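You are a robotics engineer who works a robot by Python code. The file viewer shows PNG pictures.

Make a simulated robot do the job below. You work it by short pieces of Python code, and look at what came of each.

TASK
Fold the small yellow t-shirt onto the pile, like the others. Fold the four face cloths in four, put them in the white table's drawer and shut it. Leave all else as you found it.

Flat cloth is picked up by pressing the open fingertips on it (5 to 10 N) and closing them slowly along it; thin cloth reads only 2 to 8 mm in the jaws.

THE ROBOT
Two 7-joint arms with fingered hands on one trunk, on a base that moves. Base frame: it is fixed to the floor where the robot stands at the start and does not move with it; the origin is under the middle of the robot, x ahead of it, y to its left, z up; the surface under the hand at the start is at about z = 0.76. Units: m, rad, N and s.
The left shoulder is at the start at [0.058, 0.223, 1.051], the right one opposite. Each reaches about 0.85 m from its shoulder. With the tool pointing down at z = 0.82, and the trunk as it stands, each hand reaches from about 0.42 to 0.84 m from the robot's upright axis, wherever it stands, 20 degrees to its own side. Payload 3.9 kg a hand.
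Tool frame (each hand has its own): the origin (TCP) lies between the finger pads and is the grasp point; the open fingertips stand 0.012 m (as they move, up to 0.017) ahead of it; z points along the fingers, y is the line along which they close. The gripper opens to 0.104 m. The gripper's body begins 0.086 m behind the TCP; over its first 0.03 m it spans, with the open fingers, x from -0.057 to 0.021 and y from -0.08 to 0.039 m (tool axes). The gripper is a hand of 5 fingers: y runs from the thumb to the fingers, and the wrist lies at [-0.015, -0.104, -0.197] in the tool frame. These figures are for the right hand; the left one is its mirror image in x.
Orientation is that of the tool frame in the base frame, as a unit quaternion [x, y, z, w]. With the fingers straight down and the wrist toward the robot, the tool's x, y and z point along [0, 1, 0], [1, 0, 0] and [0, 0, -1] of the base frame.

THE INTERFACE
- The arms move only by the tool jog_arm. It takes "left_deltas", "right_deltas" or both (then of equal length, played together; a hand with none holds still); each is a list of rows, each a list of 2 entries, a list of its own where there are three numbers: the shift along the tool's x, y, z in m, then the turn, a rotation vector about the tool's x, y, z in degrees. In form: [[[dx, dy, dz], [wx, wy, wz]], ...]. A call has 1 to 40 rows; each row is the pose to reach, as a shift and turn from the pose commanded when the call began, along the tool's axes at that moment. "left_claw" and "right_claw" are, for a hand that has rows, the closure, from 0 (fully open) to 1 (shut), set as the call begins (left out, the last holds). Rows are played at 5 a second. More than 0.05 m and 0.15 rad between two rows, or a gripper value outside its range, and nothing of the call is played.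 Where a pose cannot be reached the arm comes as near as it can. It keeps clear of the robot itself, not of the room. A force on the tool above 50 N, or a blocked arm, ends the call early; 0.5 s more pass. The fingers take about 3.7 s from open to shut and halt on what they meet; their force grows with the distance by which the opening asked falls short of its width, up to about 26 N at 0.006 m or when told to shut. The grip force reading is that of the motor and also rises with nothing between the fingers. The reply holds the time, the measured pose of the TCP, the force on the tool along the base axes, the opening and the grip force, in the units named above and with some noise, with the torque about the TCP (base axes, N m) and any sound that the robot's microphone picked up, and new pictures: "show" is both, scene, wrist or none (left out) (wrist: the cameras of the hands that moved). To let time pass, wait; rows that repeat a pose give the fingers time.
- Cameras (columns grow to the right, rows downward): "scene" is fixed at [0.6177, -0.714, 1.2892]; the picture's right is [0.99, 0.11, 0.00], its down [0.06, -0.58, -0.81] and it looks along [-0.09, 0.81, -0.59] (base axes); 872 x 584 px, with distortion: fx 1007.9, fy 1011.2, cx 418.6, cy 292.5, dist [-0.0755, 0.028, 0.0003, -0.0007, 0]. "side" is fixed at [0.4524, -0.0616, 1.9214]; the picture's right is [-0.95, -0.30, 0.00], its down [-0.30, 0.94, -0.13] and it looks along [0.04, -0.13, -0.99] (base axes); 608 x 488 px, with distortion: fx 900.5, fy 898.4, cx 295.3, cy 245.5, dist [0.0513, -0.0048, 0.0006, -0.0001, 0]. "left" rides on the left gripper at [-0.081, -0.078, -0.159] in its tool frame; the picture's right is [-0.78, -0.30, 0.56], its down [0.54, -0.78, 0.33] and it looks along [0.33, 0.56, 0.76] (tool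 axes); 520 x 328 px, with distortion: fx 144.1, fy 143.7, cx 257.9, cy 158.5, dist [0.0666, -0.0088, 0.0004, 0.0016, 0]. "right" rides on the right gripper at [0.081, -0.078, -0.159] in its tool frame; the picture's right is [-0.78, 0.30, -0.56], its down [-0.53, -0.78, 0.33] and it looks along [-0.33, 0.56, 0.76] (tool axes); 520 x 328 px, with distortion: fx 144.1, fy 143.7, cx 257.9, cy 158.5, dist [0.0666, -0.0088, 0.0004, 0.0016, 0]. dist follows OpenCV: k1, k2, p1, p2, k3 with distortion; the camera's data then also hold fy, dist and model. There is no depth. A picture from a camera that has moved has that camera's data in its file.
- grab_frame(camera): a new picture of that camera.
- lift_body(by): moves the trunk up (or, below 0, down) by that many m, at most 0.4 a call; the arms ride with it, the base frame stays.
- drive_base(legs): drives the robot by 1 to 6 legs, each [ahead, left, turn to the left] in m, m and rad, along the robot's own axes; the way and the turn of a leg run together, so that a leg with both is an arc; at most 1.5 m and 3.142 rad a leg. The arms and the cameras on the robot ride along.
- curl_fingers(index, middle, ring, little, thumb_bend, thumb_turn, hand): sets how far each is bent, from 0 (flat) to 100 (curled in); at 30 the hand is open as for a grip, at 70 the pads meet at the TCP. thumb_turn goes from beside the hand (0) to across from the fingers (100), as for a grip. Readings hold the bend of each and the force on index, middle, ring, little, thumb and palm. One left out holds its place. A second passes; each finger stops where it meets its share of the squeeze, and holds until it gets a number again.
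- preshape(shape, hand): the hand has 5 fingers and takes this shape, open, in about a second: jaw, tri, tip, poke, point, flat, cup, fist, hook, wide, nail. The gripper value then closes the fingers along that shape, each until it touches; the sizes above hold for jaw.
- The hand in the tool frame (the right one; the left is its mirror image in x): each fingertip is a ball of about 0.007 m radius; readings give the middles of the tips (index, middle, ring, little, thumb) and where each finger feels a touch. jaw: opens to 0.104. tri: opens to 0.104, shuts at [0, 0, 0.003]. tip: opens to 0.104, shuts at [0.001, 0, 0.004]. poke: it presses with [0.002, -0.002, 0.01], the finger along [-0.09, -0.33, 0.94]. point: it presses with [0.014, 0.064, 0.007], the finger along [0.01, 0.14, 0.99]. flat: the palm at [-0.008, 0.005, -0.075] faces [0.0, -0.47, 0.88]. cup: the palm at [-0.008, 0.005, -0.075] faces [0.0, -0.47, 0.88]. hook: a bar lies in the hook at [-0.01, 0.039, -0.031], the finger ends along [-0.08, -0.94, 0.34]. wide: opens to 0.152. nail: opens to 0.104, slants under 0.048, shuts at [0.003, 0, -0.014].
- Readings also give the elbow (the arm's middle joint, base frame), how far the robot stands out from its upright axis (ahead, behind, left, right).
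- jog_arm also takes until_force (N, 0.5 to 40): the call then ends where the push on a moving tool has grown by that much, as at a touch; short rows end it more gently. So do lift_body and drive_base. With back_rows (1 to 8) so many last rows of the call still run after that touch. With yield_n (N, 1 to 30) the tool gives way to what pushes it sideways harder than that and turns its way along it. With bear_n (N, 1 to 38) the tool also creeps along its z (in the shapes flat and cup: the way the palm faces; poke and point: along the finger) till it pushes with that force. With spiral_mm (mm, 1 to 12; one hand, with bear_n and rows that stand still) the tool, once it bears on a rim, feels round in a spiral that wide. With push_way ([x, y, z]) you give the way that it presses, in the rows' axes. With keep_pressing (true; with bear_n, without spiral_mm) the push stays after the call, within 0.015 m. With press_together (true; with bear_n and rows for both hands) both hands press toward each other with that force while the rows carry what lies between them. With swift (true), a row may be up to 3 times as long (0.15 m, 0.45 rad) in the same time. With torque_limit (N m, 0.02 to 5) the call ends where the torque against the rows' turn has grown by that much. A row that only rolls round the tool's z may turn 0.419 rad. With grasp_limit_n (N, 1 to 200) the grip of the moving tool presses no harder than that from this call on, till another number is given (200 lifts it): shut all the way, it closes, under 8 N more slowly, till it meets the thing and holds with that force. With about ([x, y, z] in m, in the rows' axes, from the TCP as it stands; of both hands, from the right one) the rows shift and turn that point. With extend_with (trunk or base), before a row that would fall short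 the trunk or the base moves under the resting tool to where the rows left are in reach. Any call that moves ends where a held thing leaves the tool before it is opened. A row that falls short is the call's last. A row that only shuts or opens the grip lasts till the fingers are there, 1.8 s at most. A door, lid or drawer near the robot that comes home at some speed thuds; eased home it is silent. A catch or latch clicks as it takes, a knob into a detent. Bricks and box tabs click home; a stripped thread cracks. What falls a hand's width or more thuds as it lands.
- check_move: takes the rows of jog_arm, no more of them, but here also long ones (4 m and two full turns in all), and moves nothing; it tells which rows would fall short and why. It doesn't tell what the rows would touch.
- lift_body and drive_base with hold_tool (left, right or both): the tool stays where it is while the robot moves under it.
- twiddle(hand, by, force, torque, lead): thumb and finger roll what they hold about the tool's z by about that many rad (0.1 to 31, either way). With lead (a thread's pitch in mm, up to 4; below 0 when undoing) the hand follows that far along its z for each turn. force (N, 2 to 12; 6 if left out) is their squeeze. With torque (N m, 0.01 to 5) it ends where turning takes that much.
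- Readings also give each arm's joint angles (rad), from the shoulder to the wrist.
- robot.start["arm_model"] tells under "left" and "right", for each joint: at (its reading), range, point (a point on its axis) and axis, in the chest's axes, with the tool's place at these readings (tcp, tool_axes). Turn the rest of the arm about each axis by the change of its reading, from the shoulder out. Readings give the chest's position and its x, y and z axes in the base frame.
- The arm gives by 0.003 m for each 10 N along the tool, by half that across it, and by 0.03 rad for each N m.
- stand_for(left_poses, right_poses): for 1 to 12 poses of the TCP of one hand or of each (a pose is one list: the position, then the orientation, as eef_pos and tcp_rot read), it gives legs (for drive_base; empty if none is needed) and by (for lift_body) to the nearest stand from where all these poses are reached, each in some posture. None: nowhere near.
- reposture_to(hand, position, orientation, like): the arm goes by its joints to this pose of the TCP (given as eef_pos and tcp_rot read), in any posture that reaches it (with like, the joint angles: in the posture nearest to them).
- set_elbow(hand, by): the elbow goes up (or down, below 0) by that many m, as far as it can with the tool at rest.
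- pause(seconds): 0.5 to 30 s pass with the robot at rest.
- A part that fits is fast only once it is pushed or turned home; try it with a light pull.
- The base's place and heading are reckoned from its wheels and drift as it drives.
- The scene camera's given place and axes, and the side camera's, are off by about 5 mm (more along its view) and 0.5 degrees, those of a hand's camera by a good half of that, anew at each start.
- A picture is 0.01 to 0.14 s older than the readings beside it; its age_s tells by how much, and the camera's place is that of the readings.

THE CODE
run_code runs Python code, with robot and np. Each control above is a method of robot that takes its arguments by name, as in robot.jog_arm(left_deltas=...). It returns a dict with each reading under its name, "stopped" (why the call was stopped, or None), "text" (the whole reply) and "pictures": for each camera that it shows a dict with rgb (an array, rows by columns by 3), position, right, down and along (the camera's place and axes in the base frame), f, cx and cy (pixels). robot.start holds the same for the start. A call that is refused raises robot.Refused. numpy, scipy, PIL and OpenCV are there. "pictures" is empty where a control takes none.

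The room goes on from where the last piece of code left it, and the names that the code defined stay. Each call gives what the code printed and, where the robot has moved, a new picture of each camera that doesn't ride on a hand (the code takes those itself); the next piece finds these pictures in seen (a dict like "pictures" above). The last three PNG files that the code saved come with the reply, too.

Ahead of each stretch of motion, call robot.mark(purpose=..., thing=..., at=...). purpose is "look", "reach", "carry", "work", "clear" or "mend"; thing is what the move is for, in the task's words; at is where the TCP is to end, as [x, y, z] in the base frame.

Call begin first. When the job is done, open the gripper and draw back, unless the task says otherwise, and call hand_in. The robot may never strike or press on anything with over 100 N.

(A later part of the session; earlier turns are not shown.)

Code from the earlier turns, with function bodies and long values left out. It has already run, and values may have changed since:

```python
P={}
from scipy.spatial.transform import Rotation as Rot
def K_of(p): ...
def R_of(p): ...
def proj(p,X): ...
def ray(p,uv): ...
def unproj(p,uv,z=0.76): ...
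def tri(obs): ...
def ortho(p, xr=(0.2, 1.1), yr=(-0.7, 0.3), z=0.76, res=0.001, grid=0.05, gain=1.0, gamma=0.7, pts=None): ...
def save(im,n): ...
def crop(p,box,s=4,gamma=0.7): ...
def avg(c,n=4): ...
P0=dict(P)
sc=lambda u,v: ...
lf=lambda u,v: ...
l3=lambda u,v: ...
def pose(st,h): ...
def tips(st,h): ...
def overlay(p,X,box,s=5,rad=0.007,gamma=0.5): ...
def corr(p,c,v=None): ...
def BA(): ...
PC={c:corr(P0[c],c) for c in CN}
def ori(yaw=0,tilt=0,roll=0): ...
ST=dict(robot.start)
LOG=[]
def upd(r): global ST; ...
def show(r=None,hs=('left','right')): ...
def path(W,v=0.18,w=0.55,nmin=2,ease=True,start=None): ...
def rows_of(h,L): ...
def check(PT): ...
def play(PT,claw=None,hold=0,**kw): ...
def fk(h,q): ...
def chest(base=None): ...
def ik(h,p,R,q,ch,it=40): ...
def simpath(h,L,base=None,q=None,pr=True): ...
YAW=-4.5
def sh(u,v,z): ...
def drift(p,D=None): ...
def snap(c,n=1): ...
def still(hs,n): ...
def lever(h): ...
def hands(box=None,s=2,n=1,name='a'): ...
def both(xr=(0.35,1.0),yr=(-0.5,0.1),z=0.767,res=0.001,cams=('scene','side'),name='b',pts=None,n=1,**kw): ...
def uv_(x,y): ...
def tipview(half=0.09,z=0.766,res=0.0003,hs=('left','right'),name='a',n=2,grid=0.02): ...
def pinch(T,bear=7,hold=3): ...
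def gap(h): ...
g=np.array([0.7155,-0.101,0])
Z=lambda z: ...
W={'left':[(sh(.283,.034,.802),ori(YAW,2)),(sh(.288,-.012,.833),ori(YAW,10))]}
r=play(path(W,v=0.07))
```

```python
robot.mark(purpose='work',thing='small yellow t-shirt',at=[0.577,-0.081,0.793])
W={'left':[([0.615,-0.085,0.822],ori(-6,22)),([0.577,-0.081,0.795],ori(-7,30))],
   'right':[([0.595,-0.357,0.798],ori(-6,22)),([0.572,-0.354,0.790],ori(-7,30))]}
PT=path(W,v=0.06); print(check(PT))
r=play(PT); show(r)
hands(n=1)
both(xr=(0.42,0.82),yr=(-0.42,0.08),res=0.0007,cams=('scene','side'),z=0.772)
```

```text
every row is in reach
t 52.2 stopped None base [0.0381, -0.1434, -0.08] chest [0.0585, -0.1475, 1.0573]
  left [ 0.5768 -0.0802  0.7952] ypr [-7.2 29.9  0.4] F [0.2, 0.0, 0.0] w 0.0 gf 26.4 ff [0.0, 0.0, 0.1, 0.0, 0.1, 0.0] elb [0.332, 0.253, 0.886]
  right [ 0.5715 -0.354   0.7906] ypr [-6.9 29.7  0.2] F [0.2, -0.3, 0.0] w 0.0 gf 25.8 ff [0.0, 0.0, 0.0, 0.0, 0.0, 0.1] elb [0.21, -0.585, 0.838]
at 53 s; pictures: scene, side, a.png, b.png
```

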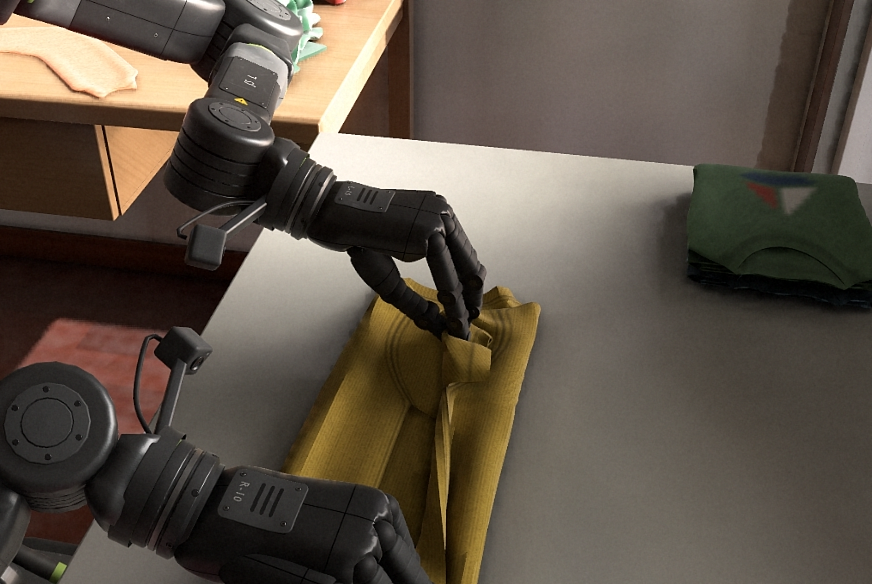

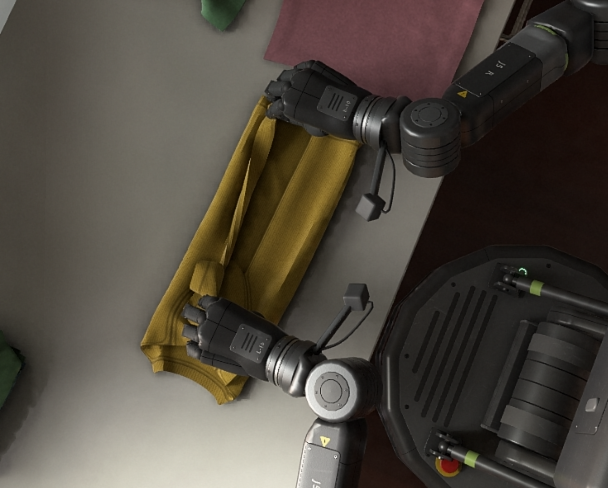

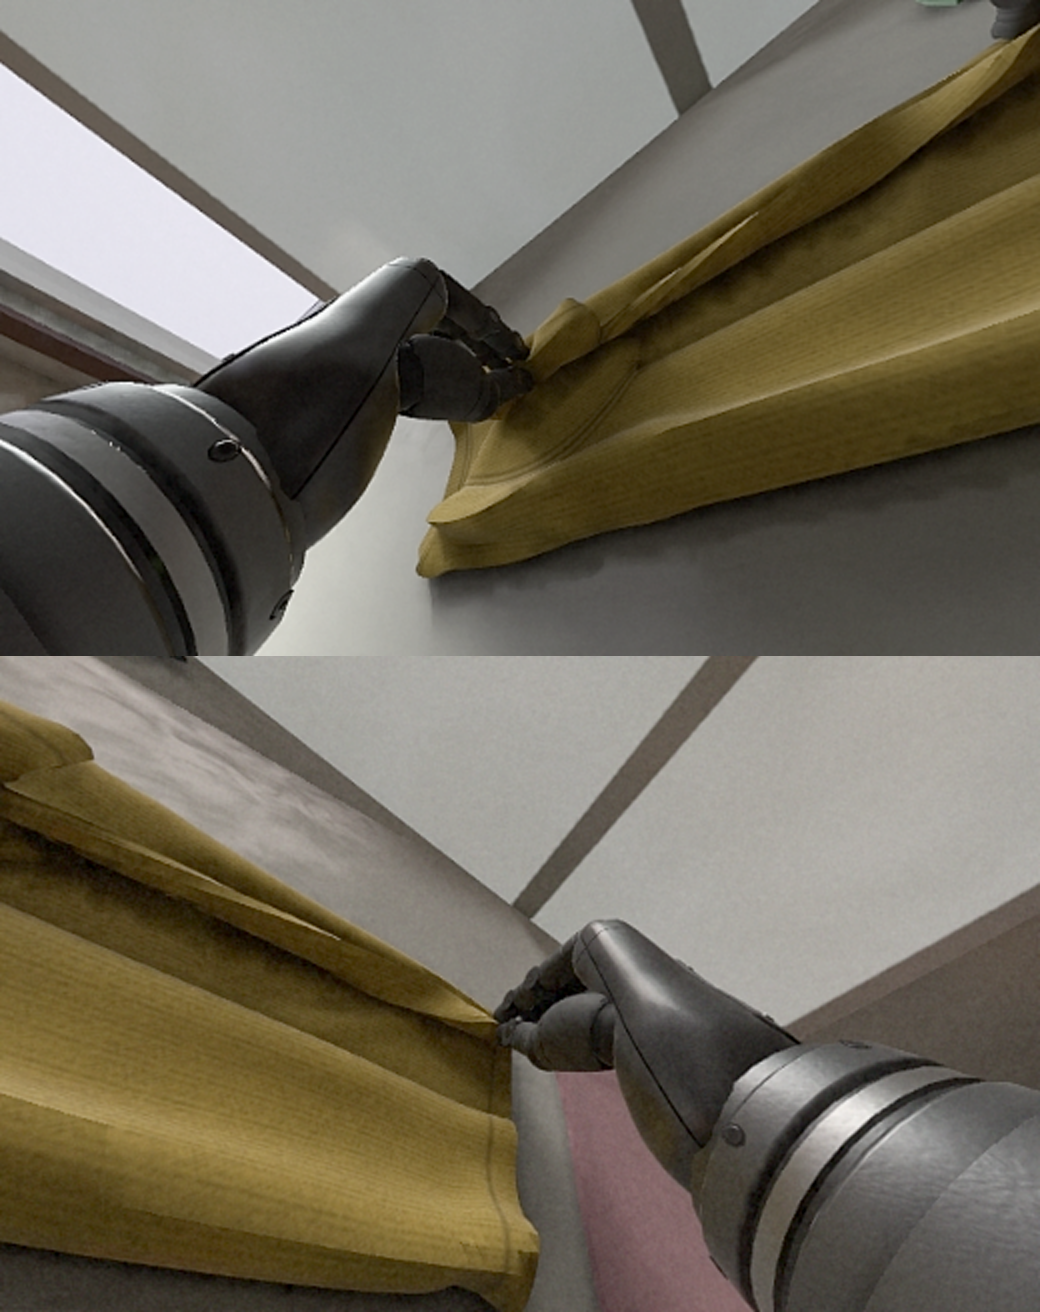

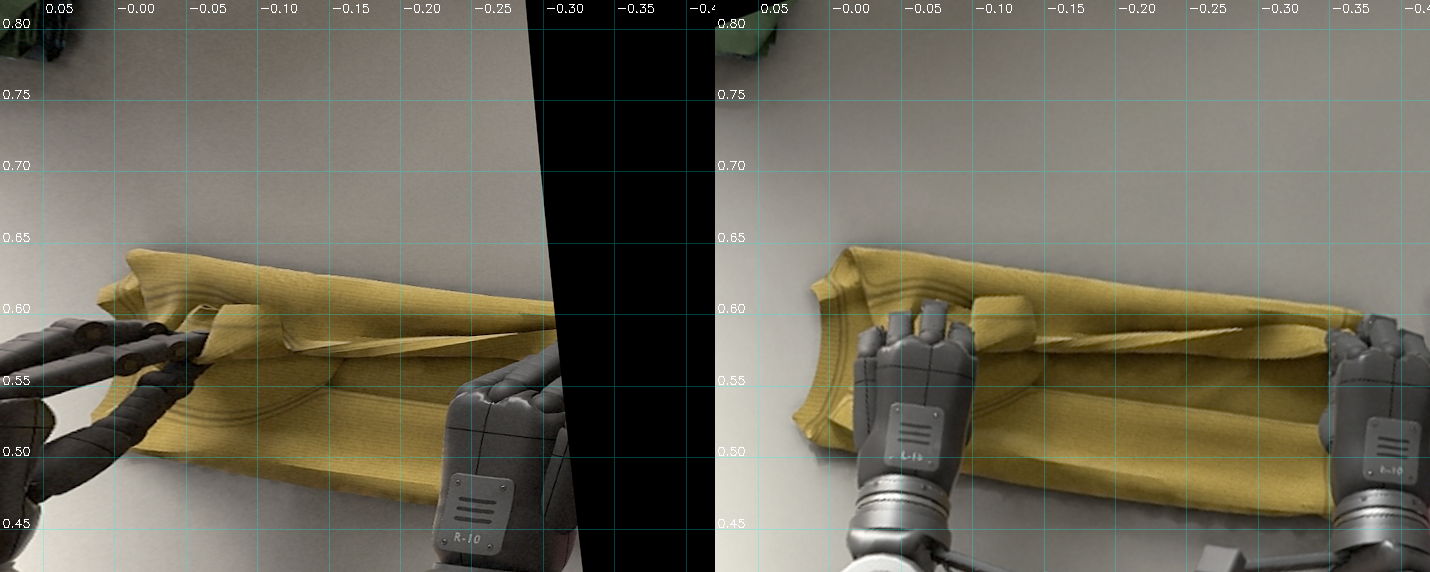

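```python
W={'left':[([0.593,-0.083,0.792],ori(-7,30))],'right':[([0.574,-0.354,0.786],ori(-7,30))]}
r=play(path(W,v=0.04)); show(r)
robot.mark(purpose='clear',thing='small yellow t-shirt',at=[0.55,-0.075,0.85])
W={'left':[([0.591,-0.083,0.797],ori(-7,28))],'right':[([0.570,-0.354,0.790],ori(-7,28))]}
r=play(path(W,nmin=5,ease=False),claw=0.68); show(r)
hands(n=1)
```

```text
t 53.9 stopped None base [0.0381, -0.1434, -0.08] chest [0.0585, -0.1475, 1.0575]
  left [ 0.5928 -0.083   0.7926] ypr [-6.7 29.8 -0.2] F [0.1, 0.1, 0.0] w 0.0 gf 25.9 ff [0.0, 0.0, 0.0, 0.0, 0.0, 0.0] elb [0.336, 0.248, 0.886]
  right [ 0.5744 -0.3537  0.7853] ypr [-7.  30.1  0.2] F [-0.1, -0.1, 0.4] w 0.0 gf 26.4 ff [0.0, 0.0, 0.0, 0.0, 0.0, 0.1] elb [0.209, -0.585, 0.839]
t 55.5 stopped None base [0.0381, -0.1434, -0.08] chest [0.0585, -0.1475, 1.0575]
  left [ 0.5916 -0.083   0.796 ] ypr [-7.4 28.3  0.1] F [0.0, 0.1, 0.1] w 0.0344 gf 0.1 ff [0.1, 0.0, 0.0, 0.0, 0.0, 0.0] elb [0.338, 0.249, 0.889]
  right [ 0.5695 -0.3548  0.7897] ypr [-7.1 28.1 -0.3] F [0.0, -0.3, 0.0] w 0.0334 gf 0.1 ff [0.0, 0.0, 0.0, 0.0, 0.1, 0.0] elb [0.213, -0.586, 0.841]
at 56 s; pictures: scene, side, a.png
```

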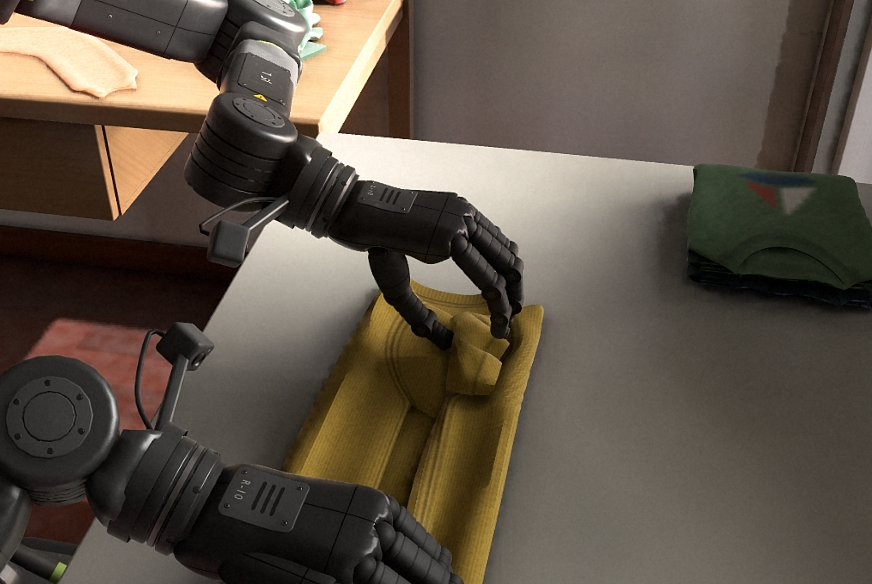

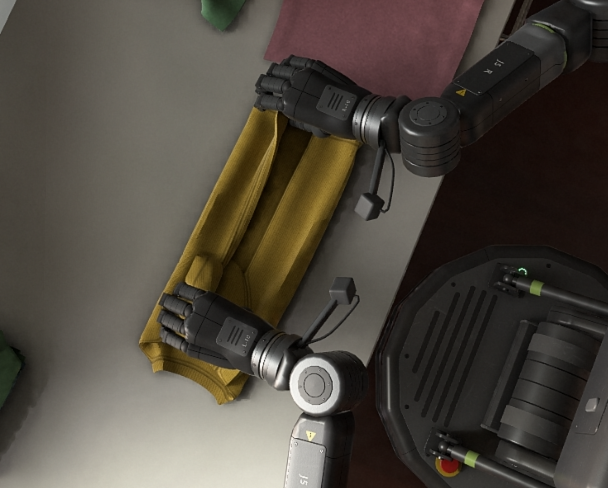

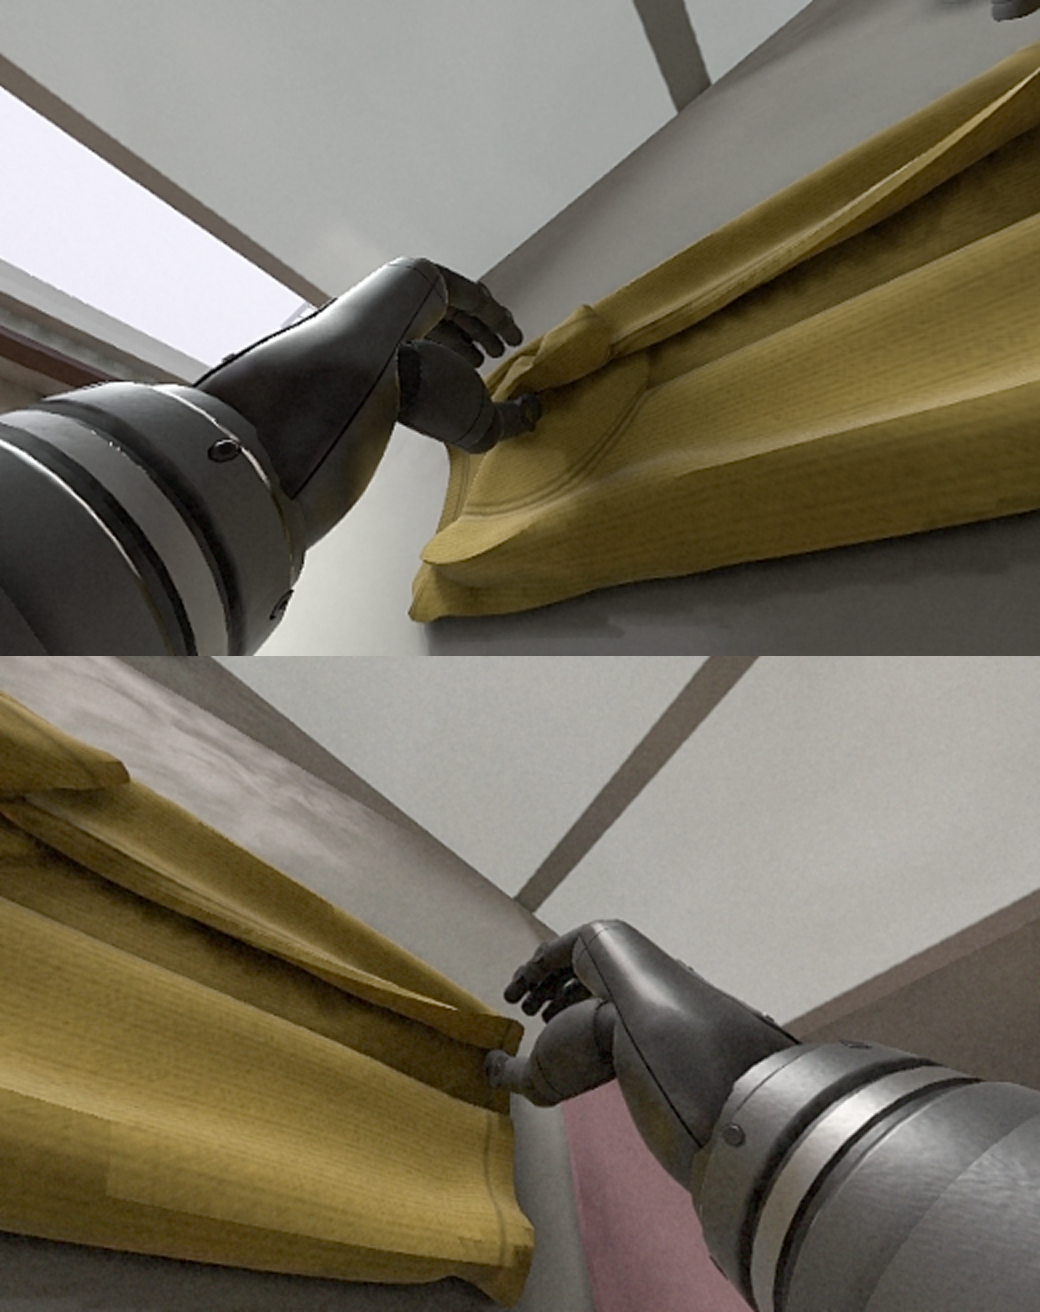

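```python
P['scene']=snap('scene',3);P['left']=snap('left',3);P['right']=snap('right',3)
save(crop(P['scene'],(340,260,580,460),6,0.6),'a')
save(np.hstack([crop(P['left'],(225,135,335,225),7,.6),crop(P['right'],(180,135,290,225),7,.6)]),'b')
print(tips(ST,'left').round(3),tips(ST,'right').round(3))
```

```text
[[ 0.613 -0.092  0.804]
 [ 0.616 -0.075  0.803]
 [ 0.616 -0.059  0.807]
 [ 0.614 -0.044  0.819]
 [ 0.571 -0.08   0.781]] [[ 0.593 -0.352  0.797]
 [ 0.591 -0.368  0.798]
 [ 0.588 -0.384  0.801]
 [ 0.581 -0.399  0.813]
 [ 0.55  -0.352  0.775]]
at 56 s; pictures: a.png, b.png
```

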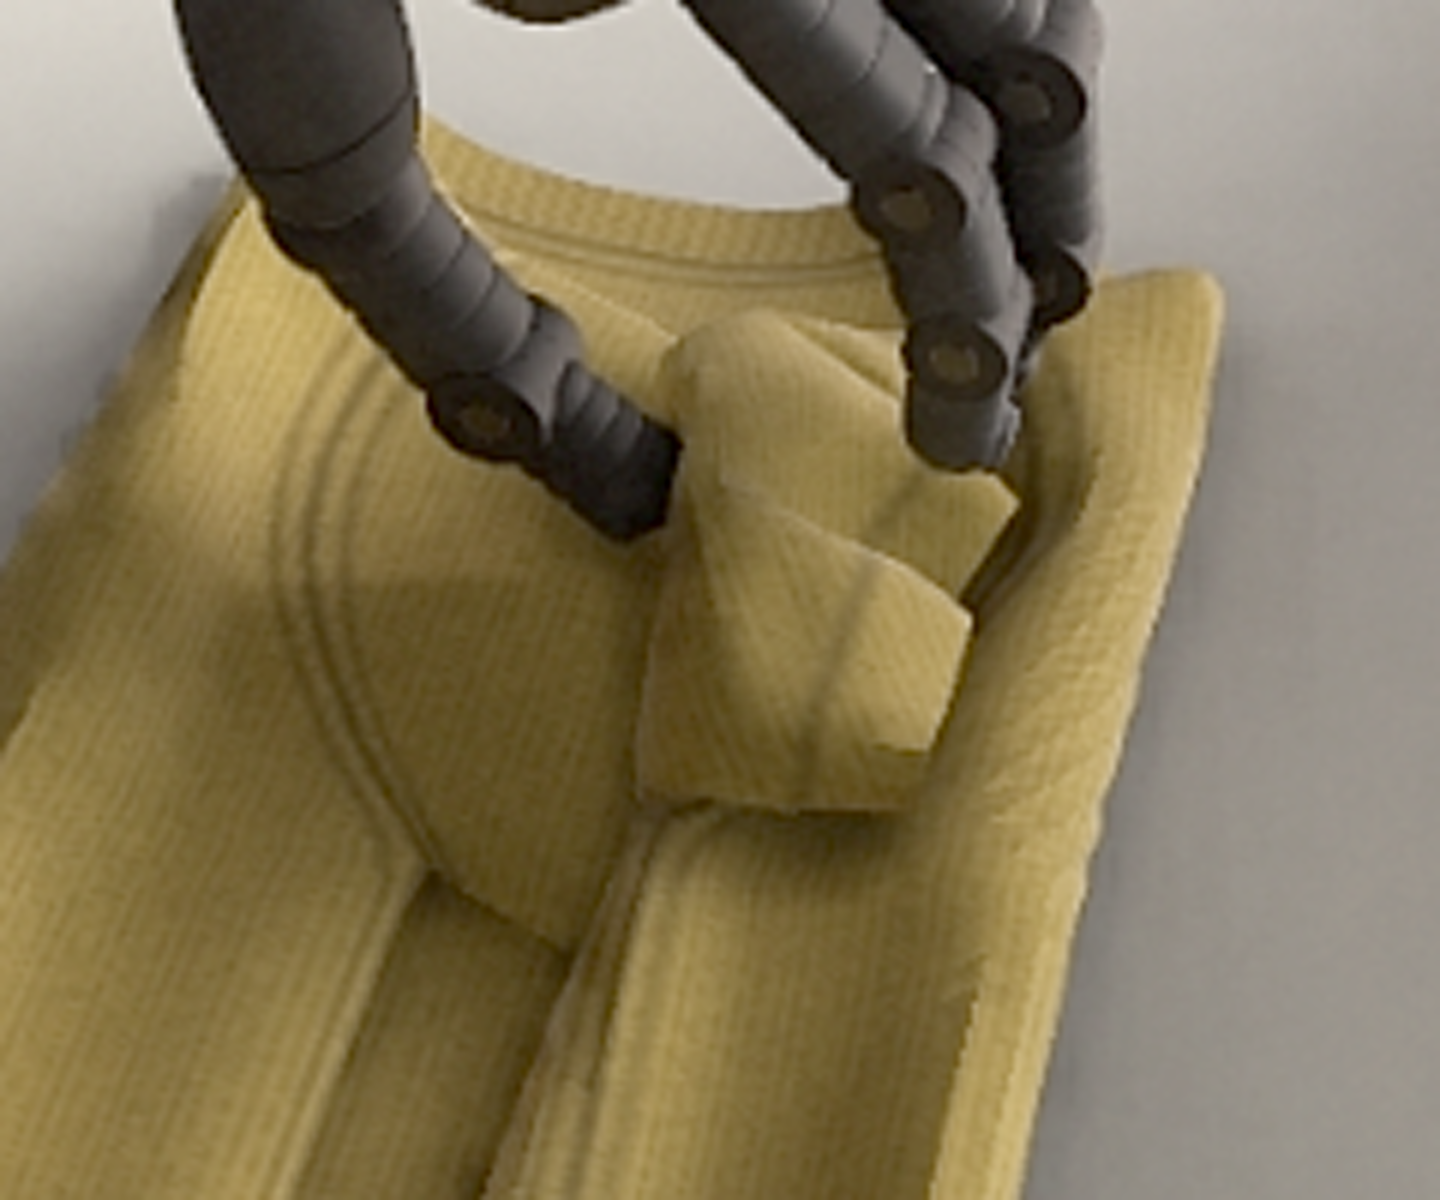

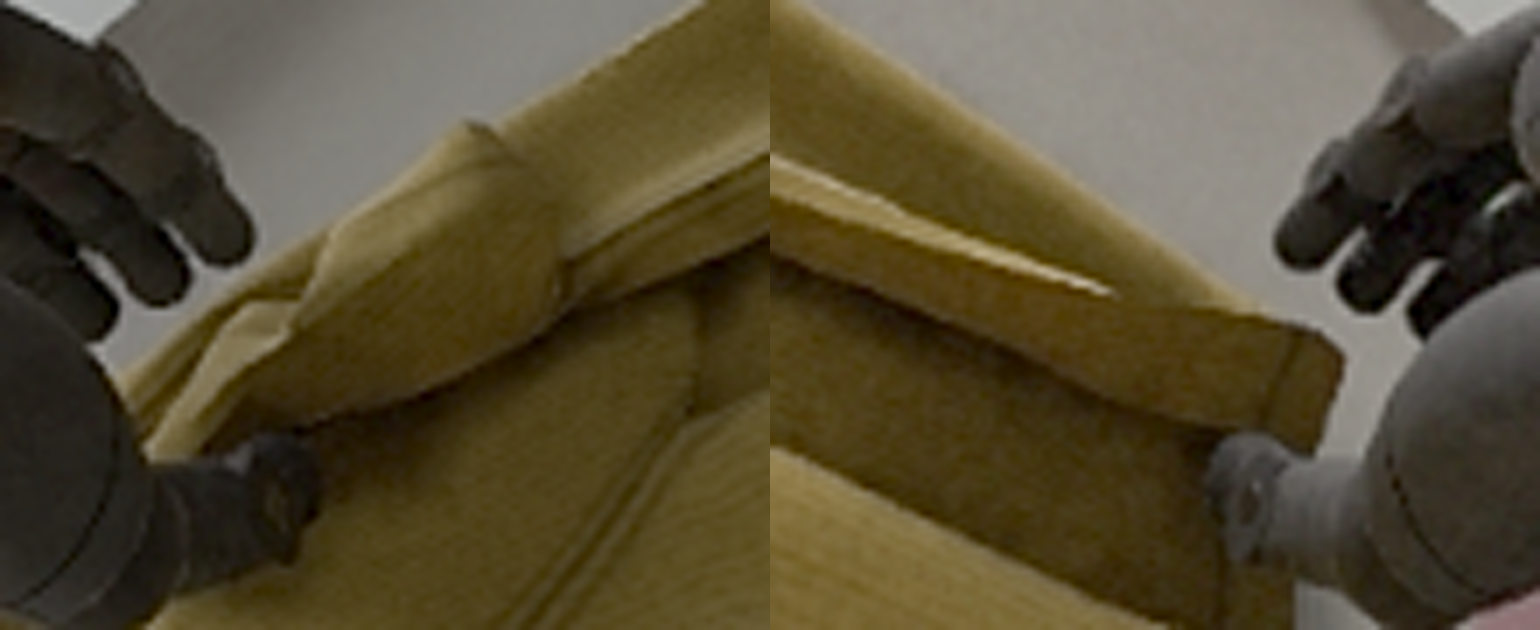

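```python
A=-7
U2=np.array([np.sin(np.radians(7)),np.cos(np.radians(7)),0]); V2=np.array([U2[1],-U2[0],0]); N0=np.array([0.457,-0.362,0])
def s2(u,v,z): return N0+u*U2+v*V2+[0,0,z]
for yl,yr in [(-90,90),(-80,80),(-70,70)]:
    W={'left':[([0.59,-0.10,0.85],ori(-20,15)),(s2(.08,.13,.86),ori(A+yl+10)),(s2(.027,.122,.78),ori(A+yl)),(s2(.18,.122,.92),ori(A+yl,10)),(s2(.33,.125,.81),ori(A+yl,25))],
       'right':[([0.55,-0.36,0.85],ori(10,15)),(s2(.01,.02,.86),ori(A+yr-10)),(s2(.027,.017,.78),ori(A+yr)),(s2(.18,.017,.92),ori(A+yr,-10)),(s2(.33,.02,.81),ori(A+yr,-25))]}
    print(yl,yr,check(path(W)))
def P7(p,R): return [float(x) for x in list(p)+list(R.as_quat())]
for tilt in (0,20,35):
    T=Rot.from_euler('y',-tilt,degrees=True)
    r=robot.stand_for(left_poses=[P7([0.915,0.02,1.0],T*ori(-85)),P7([0.93,0.19,0.83],T*ori(-85,20))],right_poses=[P7([0.805,0.03,1.0],T*ori(75)),P7([0.82,0.20,0.83],T*ori(75,-20))])
    print(tilt,r['text'])
```

```text
-90 90 every row is in reach
-80 80 every row is in reach
-70 70 every row is in reach
0 legs: [[0.6, 0.675, 0.0], [0.0, 0.0, -0.524]]
by: 0.0
20 legs: [[0.6, 0.675, 0.0], [0.0, 0.0, -1.047]]
by: 0.1
35 legs: [[0.225, 0.15, 0.0]]
by: 0.0
at 56 s; pictures: scene, side
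```

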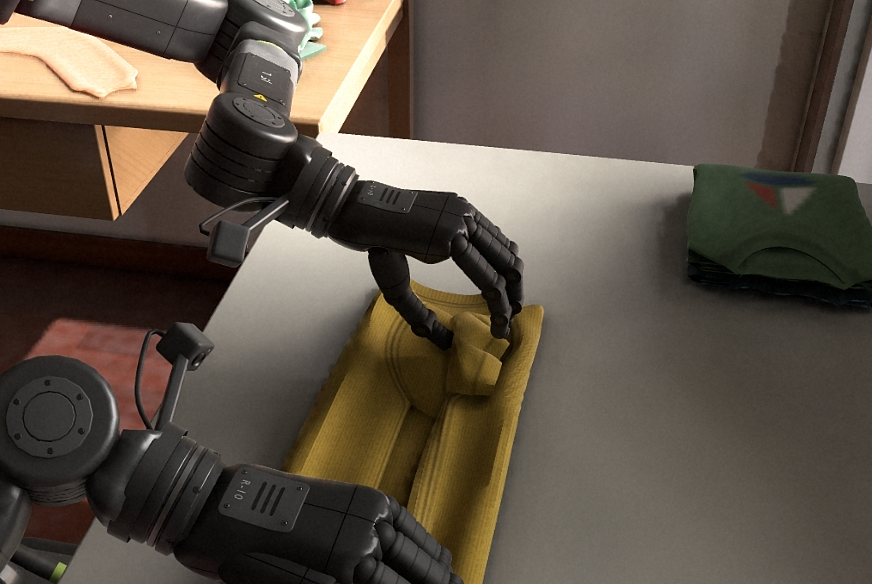

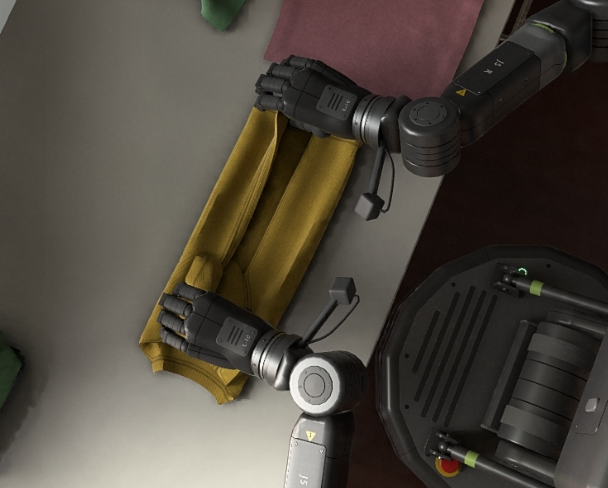

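```python
qL=[1.42,0.3,-1.2,0.9,0.84,-1.0,-0.5]; qR=[1.4,0.3,-1.2,0.9,0.84,-1.0,-0.5]
def reach(h,p,R,base):
    best=9
    for q0 in (qL,[1.5,0,-1,0.6,1.2,-.5,-1.0],ST[h+'_joint angles']):
        q,e,el=ik(h,np.array(p,float),R,q0,chest(base),it=60)
        if e<best: best=e; bq=q
        if e<1e-3: break
    return best,bq
for base in [(0.13,0.0,0.0),(0.16,0.0,0.1),(0.19,0.0,0.1),(0.16,0.0,0.25)]:
  for tilt in (20,35,50):
    T=Rot.from_euler('y',-tilt,degrees=True); o=[]
    for h,p,R in [('left',[0.915,0.02,0.99],T*ori(-85)),('left',[0.93,0.19,0.83],T*ori(-85,20)),('right',[0.805,0.03,.99],T*ori(75)),('right',[0.82,0.20,0.83],T*ori(75,-10))]:
        e,q=reach(h,p,R,base); o.append('%.3f/%.2f'%(e,q[3]))
    print(base,tilt,o)
save(crop(P0['side'],(360,300,608,488),5,.5),'a')
```

```text
(0.13, 0.0, 0.0) 20 ['0.052/0.35', '0.072/0.35', '0.000/1.02', '0.035/0.10']
(0.13, 0.0, 0.0) 35 ['0.002/0.13', '0.044/0.11', '0.000/1.32', '0.000/0.51']
(0.13, 0.0, 0.0) 50 ['0.000/0.85', '0.023/0.05', '0.000/1.52', '0.000/0.84']
(0.16, 0.0, 0.1) 20 ['0.045/0.35', '0.064/0.35', '0.000/1.34', '0.000/0.63']
(0.16, 0.0, 0.1) 35 ['0.000/0.35', '0.037/0.05', '0.000/1.58', '0.000/0.99']
(0.16, 0.0, 0.1) 50 ['0.000/0.90', '0.016/0.05', '0.000/1.76', '0.000/1.17']
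(0.19, 0.0, 0.1) 20 ['0.017/0.35', '0.037/0.35', '0.000/1.49', '0.000/0.88']
(0.19, 0.0, 0.1) 35 ['0.000/0.78', '0.010/0.05', '0.000/1.71', '0.000/1.15']
(0.19, 0.0, 0.1) 50 ['0.000/1.12', '0.000/0.57', '0.000/1.88', '0.000/1.31']
(0.16, 0.0, 0.25) 20 ['0.079/0.35', '0.085/0.42', '0.000/1.51', '0.000/0.96']
(0.16, 0.0, 0.25) 35 ['0.033/0.35', '0.067/0.05', '0.000/1.73', '0.000/1.22']
(0.16, 0.0, 0.25) 50 ['0.000/0.53', '0.040/0.41', '0.000/1.90', '0.000/1.36']
at 56 s; pictures: a.png
```

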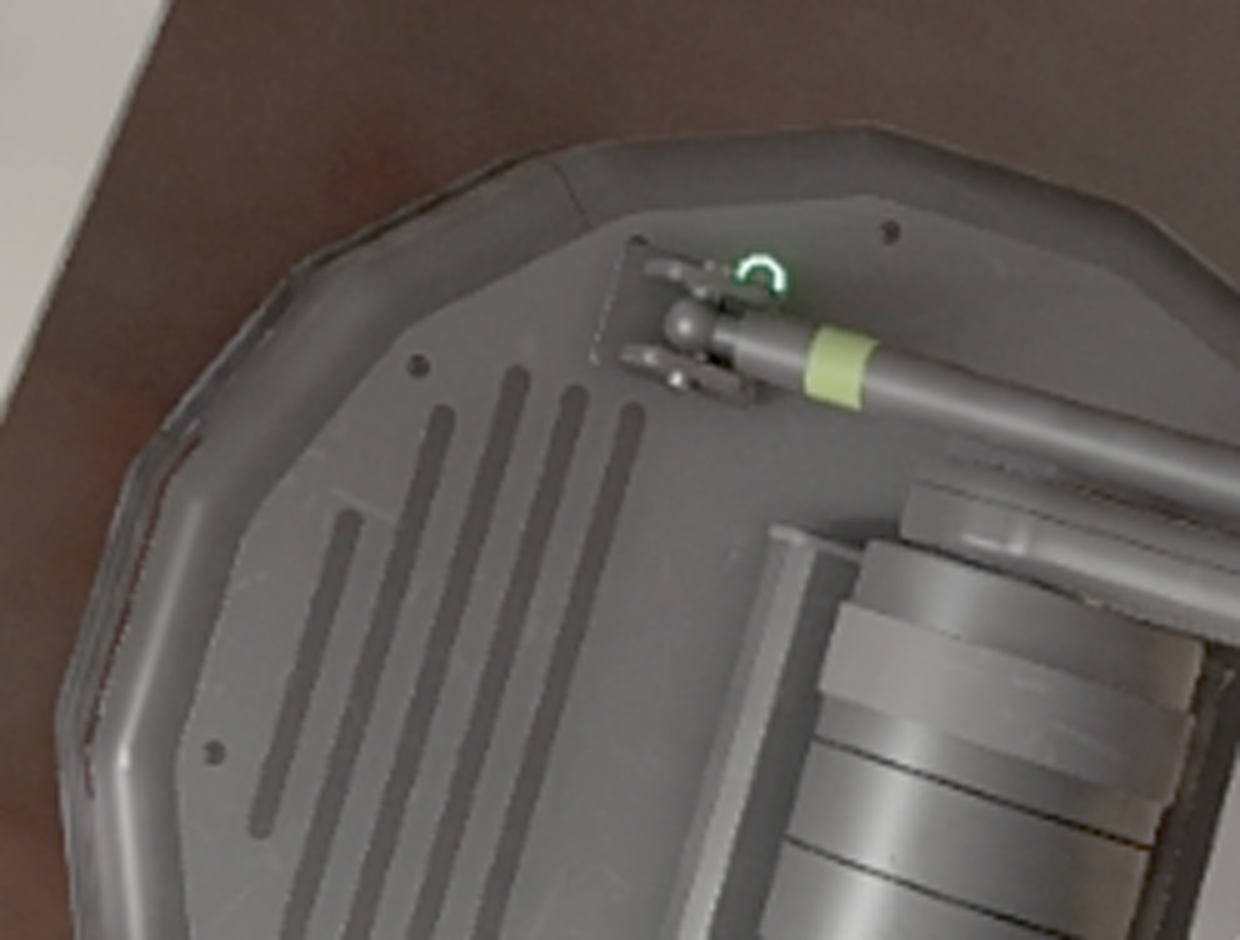

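```python
print('leg foot',unproj(PC['right'],l3(168,445),0.0))
YL,YR=A-80,A+80
robot.mark(purpose='reach',thing='small yellow t-shirt',at=list(s2(.027,.122,.78)))
W={'left':[([0.588,-0.085,0.835],ori(-10,24)),(s2(.14,.13,.86),ori(YL+35,8)),(s2(.035,.123,.815),ori(YL))],
   'right':[([0.562,-0.356,0.825],ori(-4,24)),(s2(.0,.05,.85),ori(YR-35,8)),(s2(.03,.018,.815),ori(YR))]}
PT=path(W,w=0.6); print(check(PT))
r=play(PT,claw=0.69); show(r)
hands(n=1)
tipview(half=0.12,res=0.0004,z=0.77,name='b')
```

```text
leg foot [[0.45230177 0.25772615 0.        ]]
every row is in reach
t 59.7 stopped None base [0.0381, -0.1434, -0.08] chest [0.0593, -0.1491, 1.0577]
  left [ 0.5828 -0.3426  0.8168] ypr [-87.1   0.3  -0.2] F [0.2, 0.4, 0.0] w 0.0332 gf 0.1 ff [0.1, 0.0, 0.0, 0.0, 0.1, 0.0] elb [0.429, 0.019, 0.977]
  right [ 0.4787 -0.334   0.8151] ypr [73. -0.  0.] F [0.1, 0.0, 0.4] w 0.0322 gf 0.1 ff [0.1, 0.1, 0.1, 0.1, 0.0, 0.0] elb [0.242, -0.631, 0.934]
at 60 s; pictures: scene, side, a.png, b.png
```

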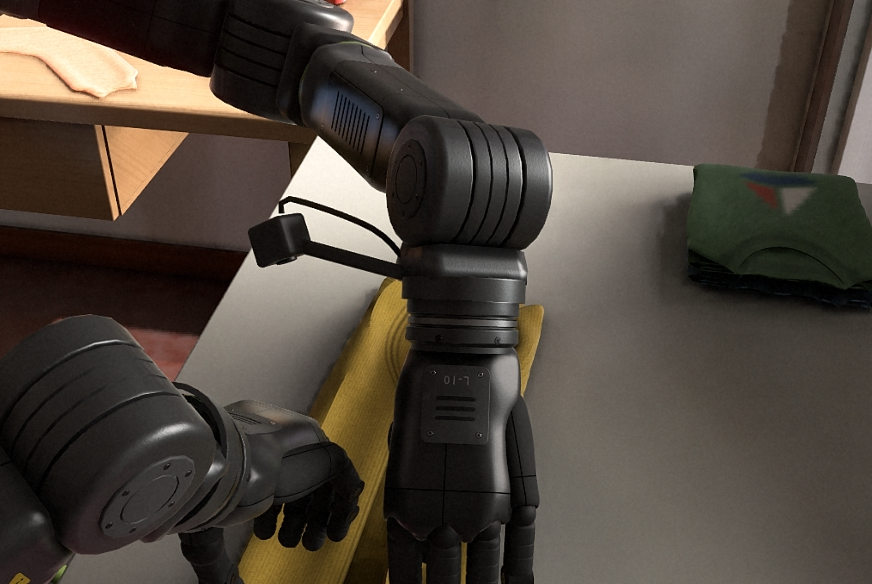

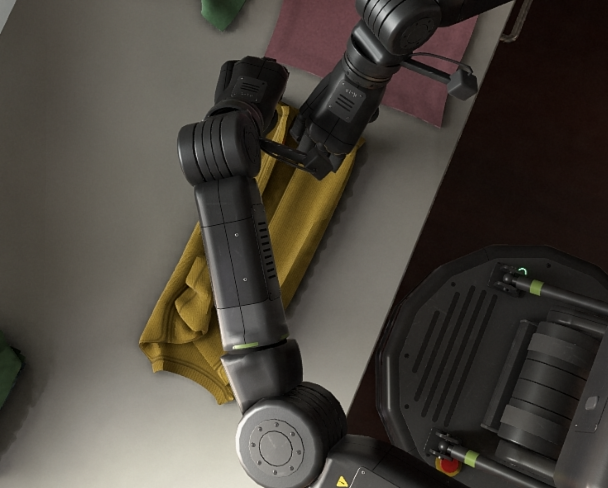

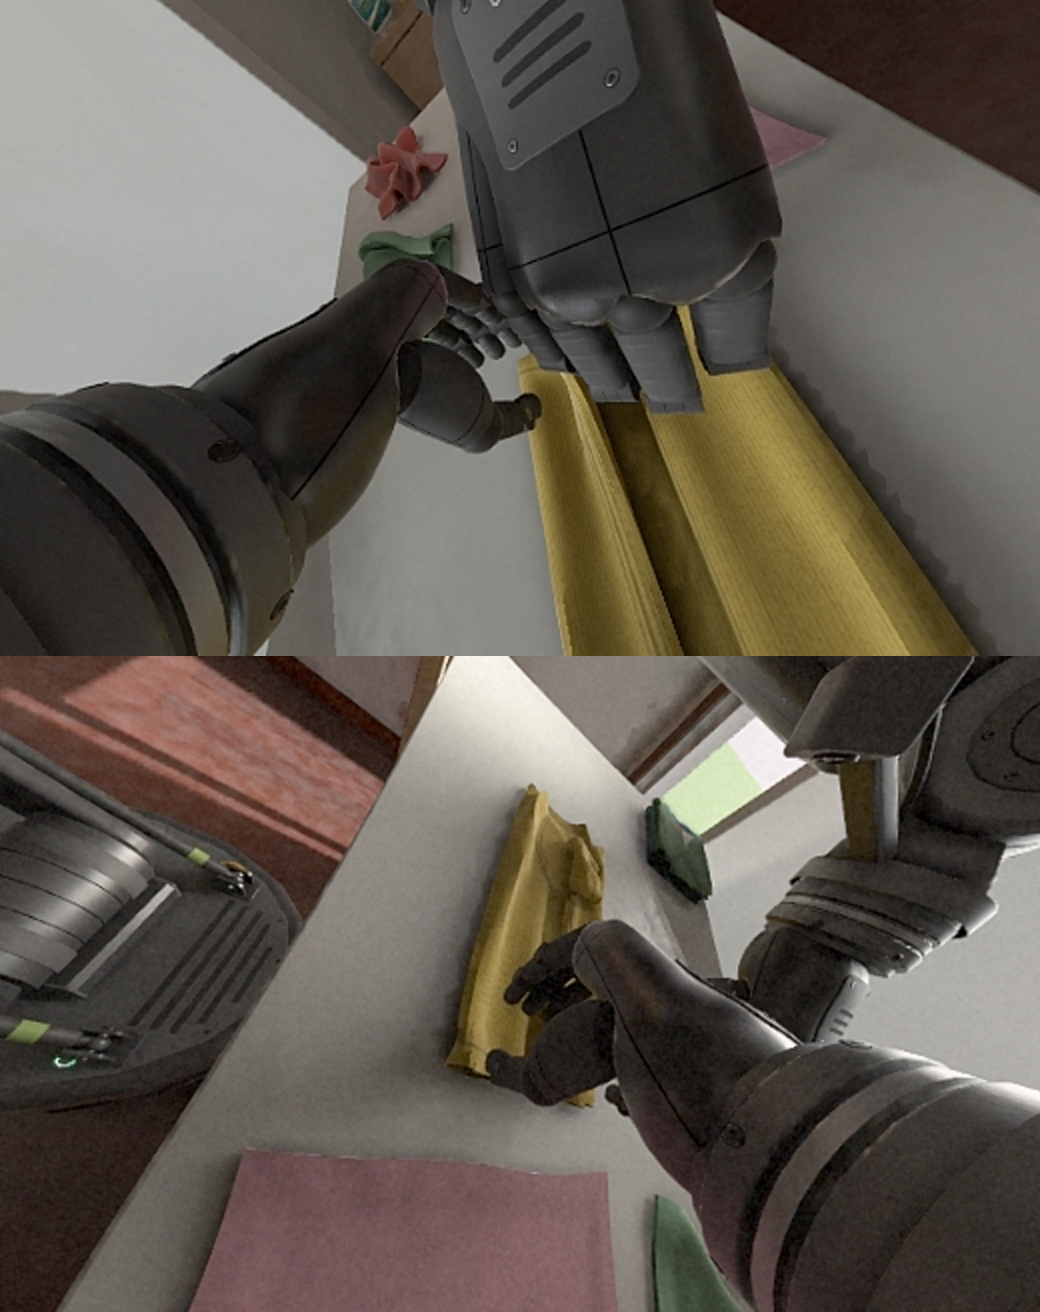

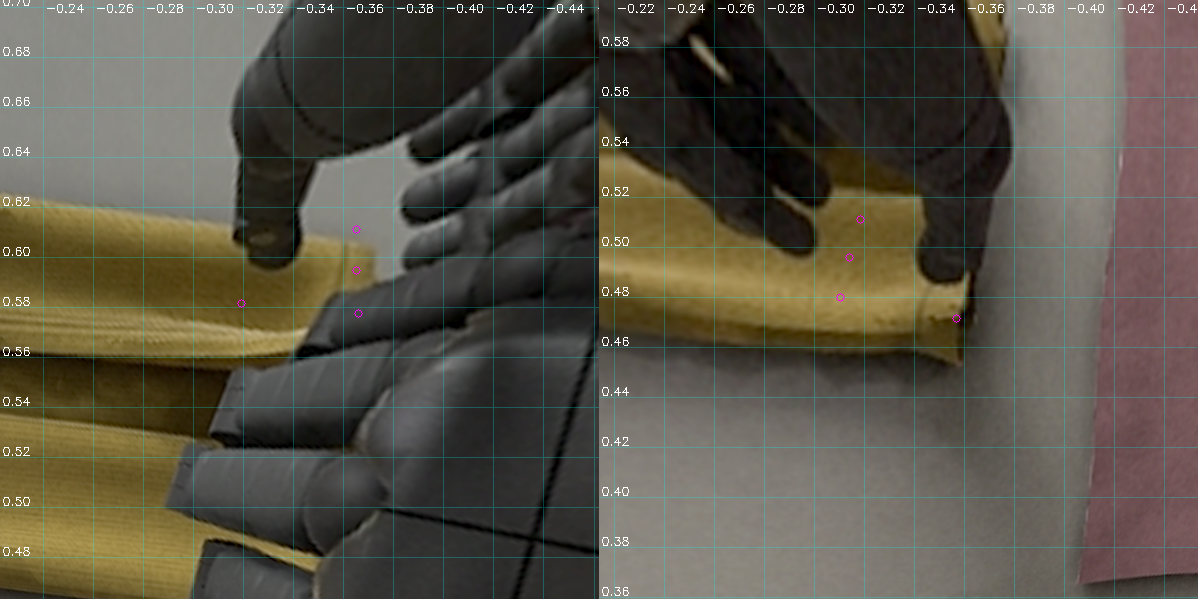

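```python
pL=np.array([0.584,-0.3425,0]); pR=np.array([0.481,-0.3315,0])
r=play(path({'left':[(pL+Z(.787),ori(YL,-.6))],'right':[(pR+Z(.787),ori(YR,-.6))]},v=0.08))
pinch({'left':(pL+Z(.778),ori(YL,-.6)),'right':(pR+Z(.778),ori(YR,-.6))}); print(gap('left'),gap('right'))
hands(n=1)
```

```text
t 62.6 stopped None base [0.0381, -0.1433, -0.08] chest [0.0578, -0.1484, 1.057]
  left [ 0.5841 -0.3426  0.7748] ypr [-86.6  -0.1   0.1] F [-1.5, 1.7, 10.0] w 0.0302 gf 0.0 ff [0.0, 0.1, 0.0, 0.0, 0.0, 0.0] elb [0.428, 0.018, 0.973]
  right [ 0.4811 -0.3307  0.7754] ypr [73.  -0.4 -0.3] F [0.1, -0.7, 6.7] w 0.0332 gf 0.1 ff [0.1, 0.0, 0.0, 0.0, 0.1, 0.0] elb [0.238, -0.627, 0.918]
[array([ 0., -0.,  0.]), array([ 0.004, -0.011,  0.001])]
t 66.0 stopped None base [0.0381, -0.1434, -0.08] chest [0.0579, -0.1486, 1.0571]
  left [ 0.584  -0.3429  0.7754] ypr [-86.4  -0.3   0.1] F [-1.4, 0.8, 7.5] w 0.0 gf 26.5 ff [0.0, 0.0, 0.0, 0.0, 0.1, 0.0] elb [0.428, 0.018, 0.973]
  right [ 0.4813 -0.3304  0.776 ] ypr [73.  -0.3 -0.1] F [0.4, -0.9, 6.8] w 0.0 gf 26.2 ff [0.0, 0.0, 0.0, 0.0, 0.0, 0.0] elb [0.239, -0.626, 0.918]
0.014 0.0159
at 66 s; pictures: scene, side, a.png
```

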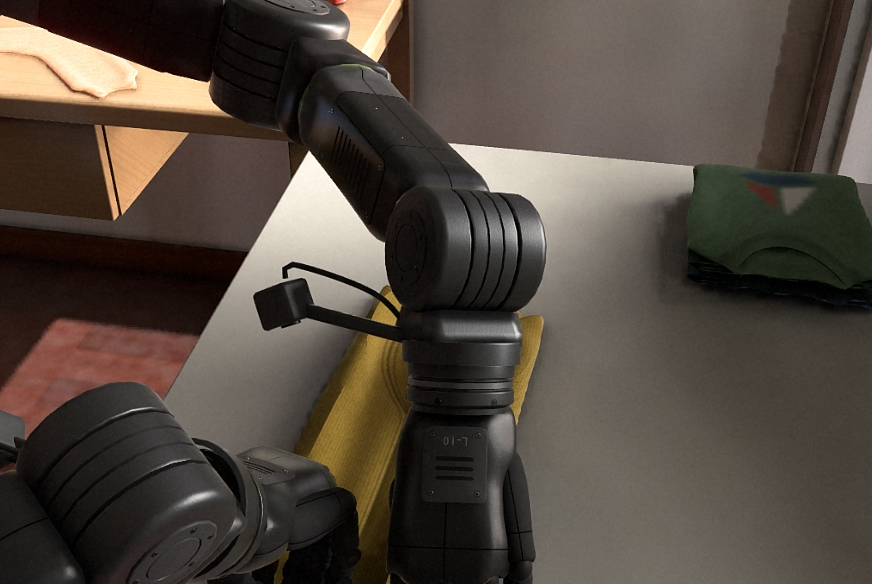

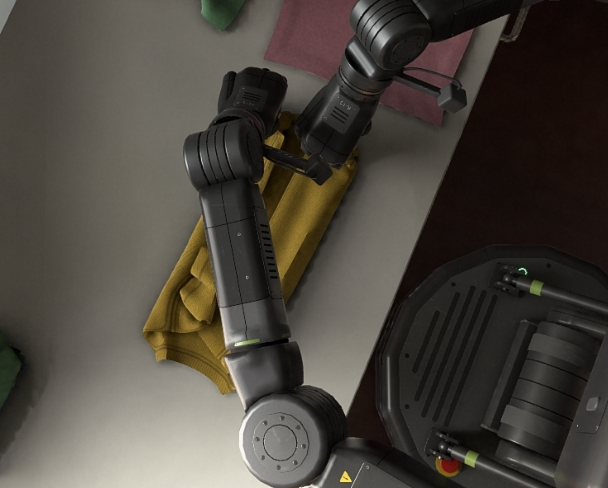

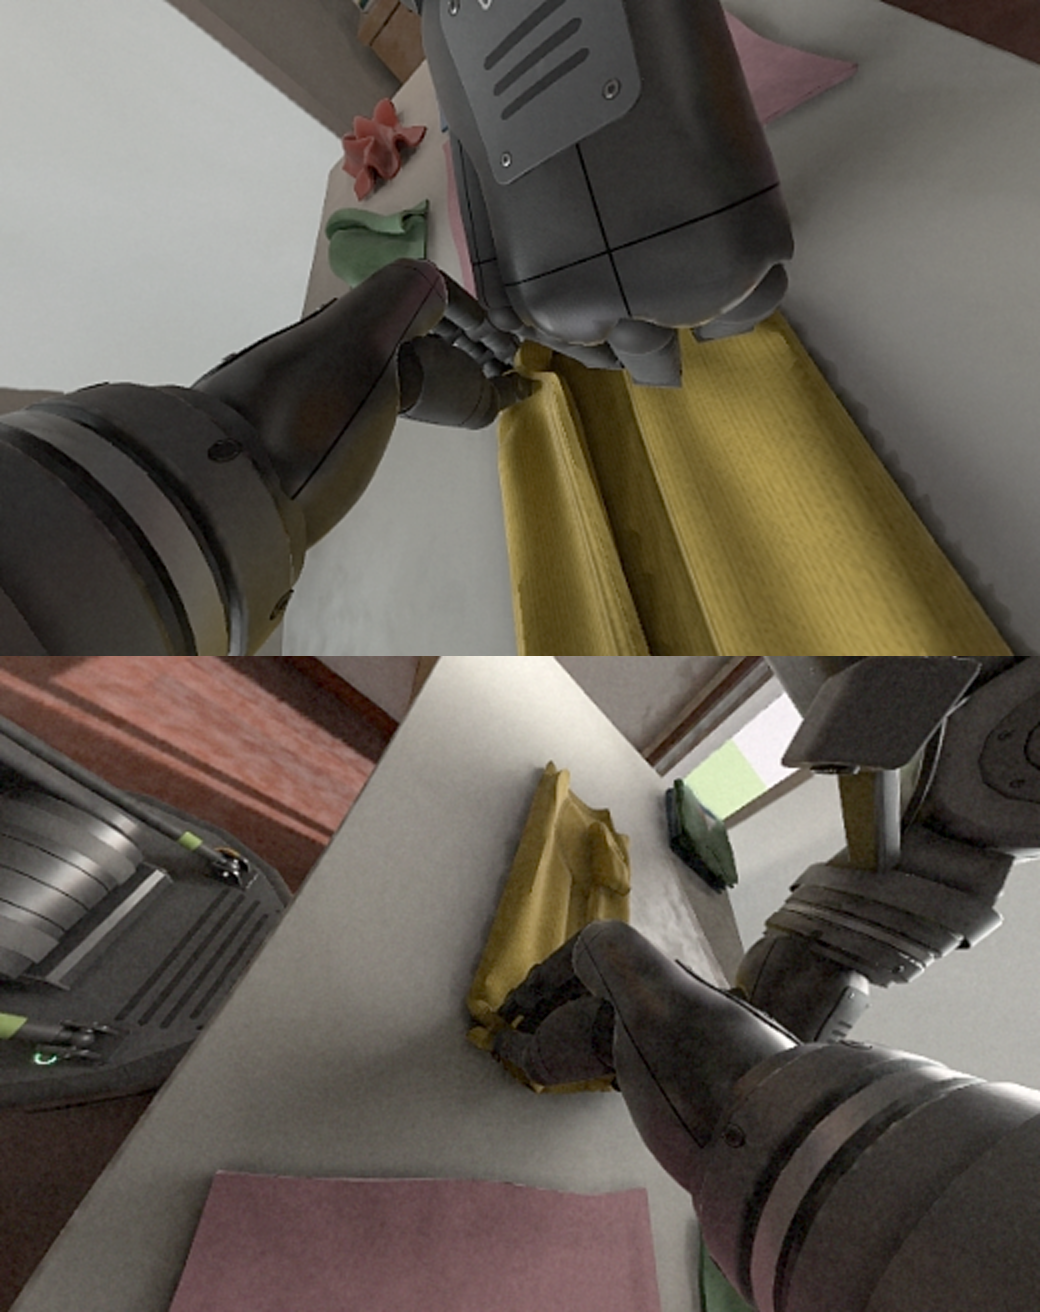

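```python
def uv2(p): d=np.array(p)-N0; return np.round([d@U2,d@V2],4)
print(uv2(pose(ST,'left')[0]),uv2(pose(ST,'right')[0]))
def rv(ax,deg): return Rot.from_rotvec(np.array(ax,float)*np.radians(deg))
vL,vR=0.1245,0.020
arc=[(.036,.805,0),(.085,.872,-6),(.175,.905,-14),(.262,.868,-22),(.300,.835,-25)]
W={h:[(s2(u,v,z),rv(V2,a)*ori(y)) for u,z,a in arc] for h,v,y in [('left',vL,YL),('right',vR,YR)]}
PT=path(W,v=0.1); print(check(PT))
robot.mark(purpose='work',thing='small yellow t-shirt',at=list(s2(.32,vL,.81)))
r=play(PT); show(r); print(gap('left'),gap('right'))
hands(n=1)
both(xr=(0.42,0.72),yr=(-0.3,0.08),res=0.0005,cams=('scene','side'),z=0.772)
```

```text
[0.0344 0.1237] [0.0343 0.0203]
every row is in reach
t 71.2 stopped None base [0.0381, -0.1434, -0.08] chest [0.0601, -0.1458, 1.0571]
  left [ 0.618  -0.0787  0.8311] ypr [-86.   24.4  -5. ] F [-0.8, 0.0, 0.3] w 0.0 gf 26.2 ff [0.0, 0.0, 0.1, 0.1, 0.0, 0.1] elb [0.369, 0.237, 0.927]
  right [ 0.5127 -0.0666  0.831 ] ypr [ 72.1 -24.8  -4.6] F [0.7, 0.2, 0.0] w 0.0 gf 25.8 ff [0.1, 0.1, 0.0, 0.1, 0.0, 0.0] elb [0.404, -0.361, 1.012]
0.0158 0.0143
at 73 s; pictures: scene, side, a.png, b.png
```

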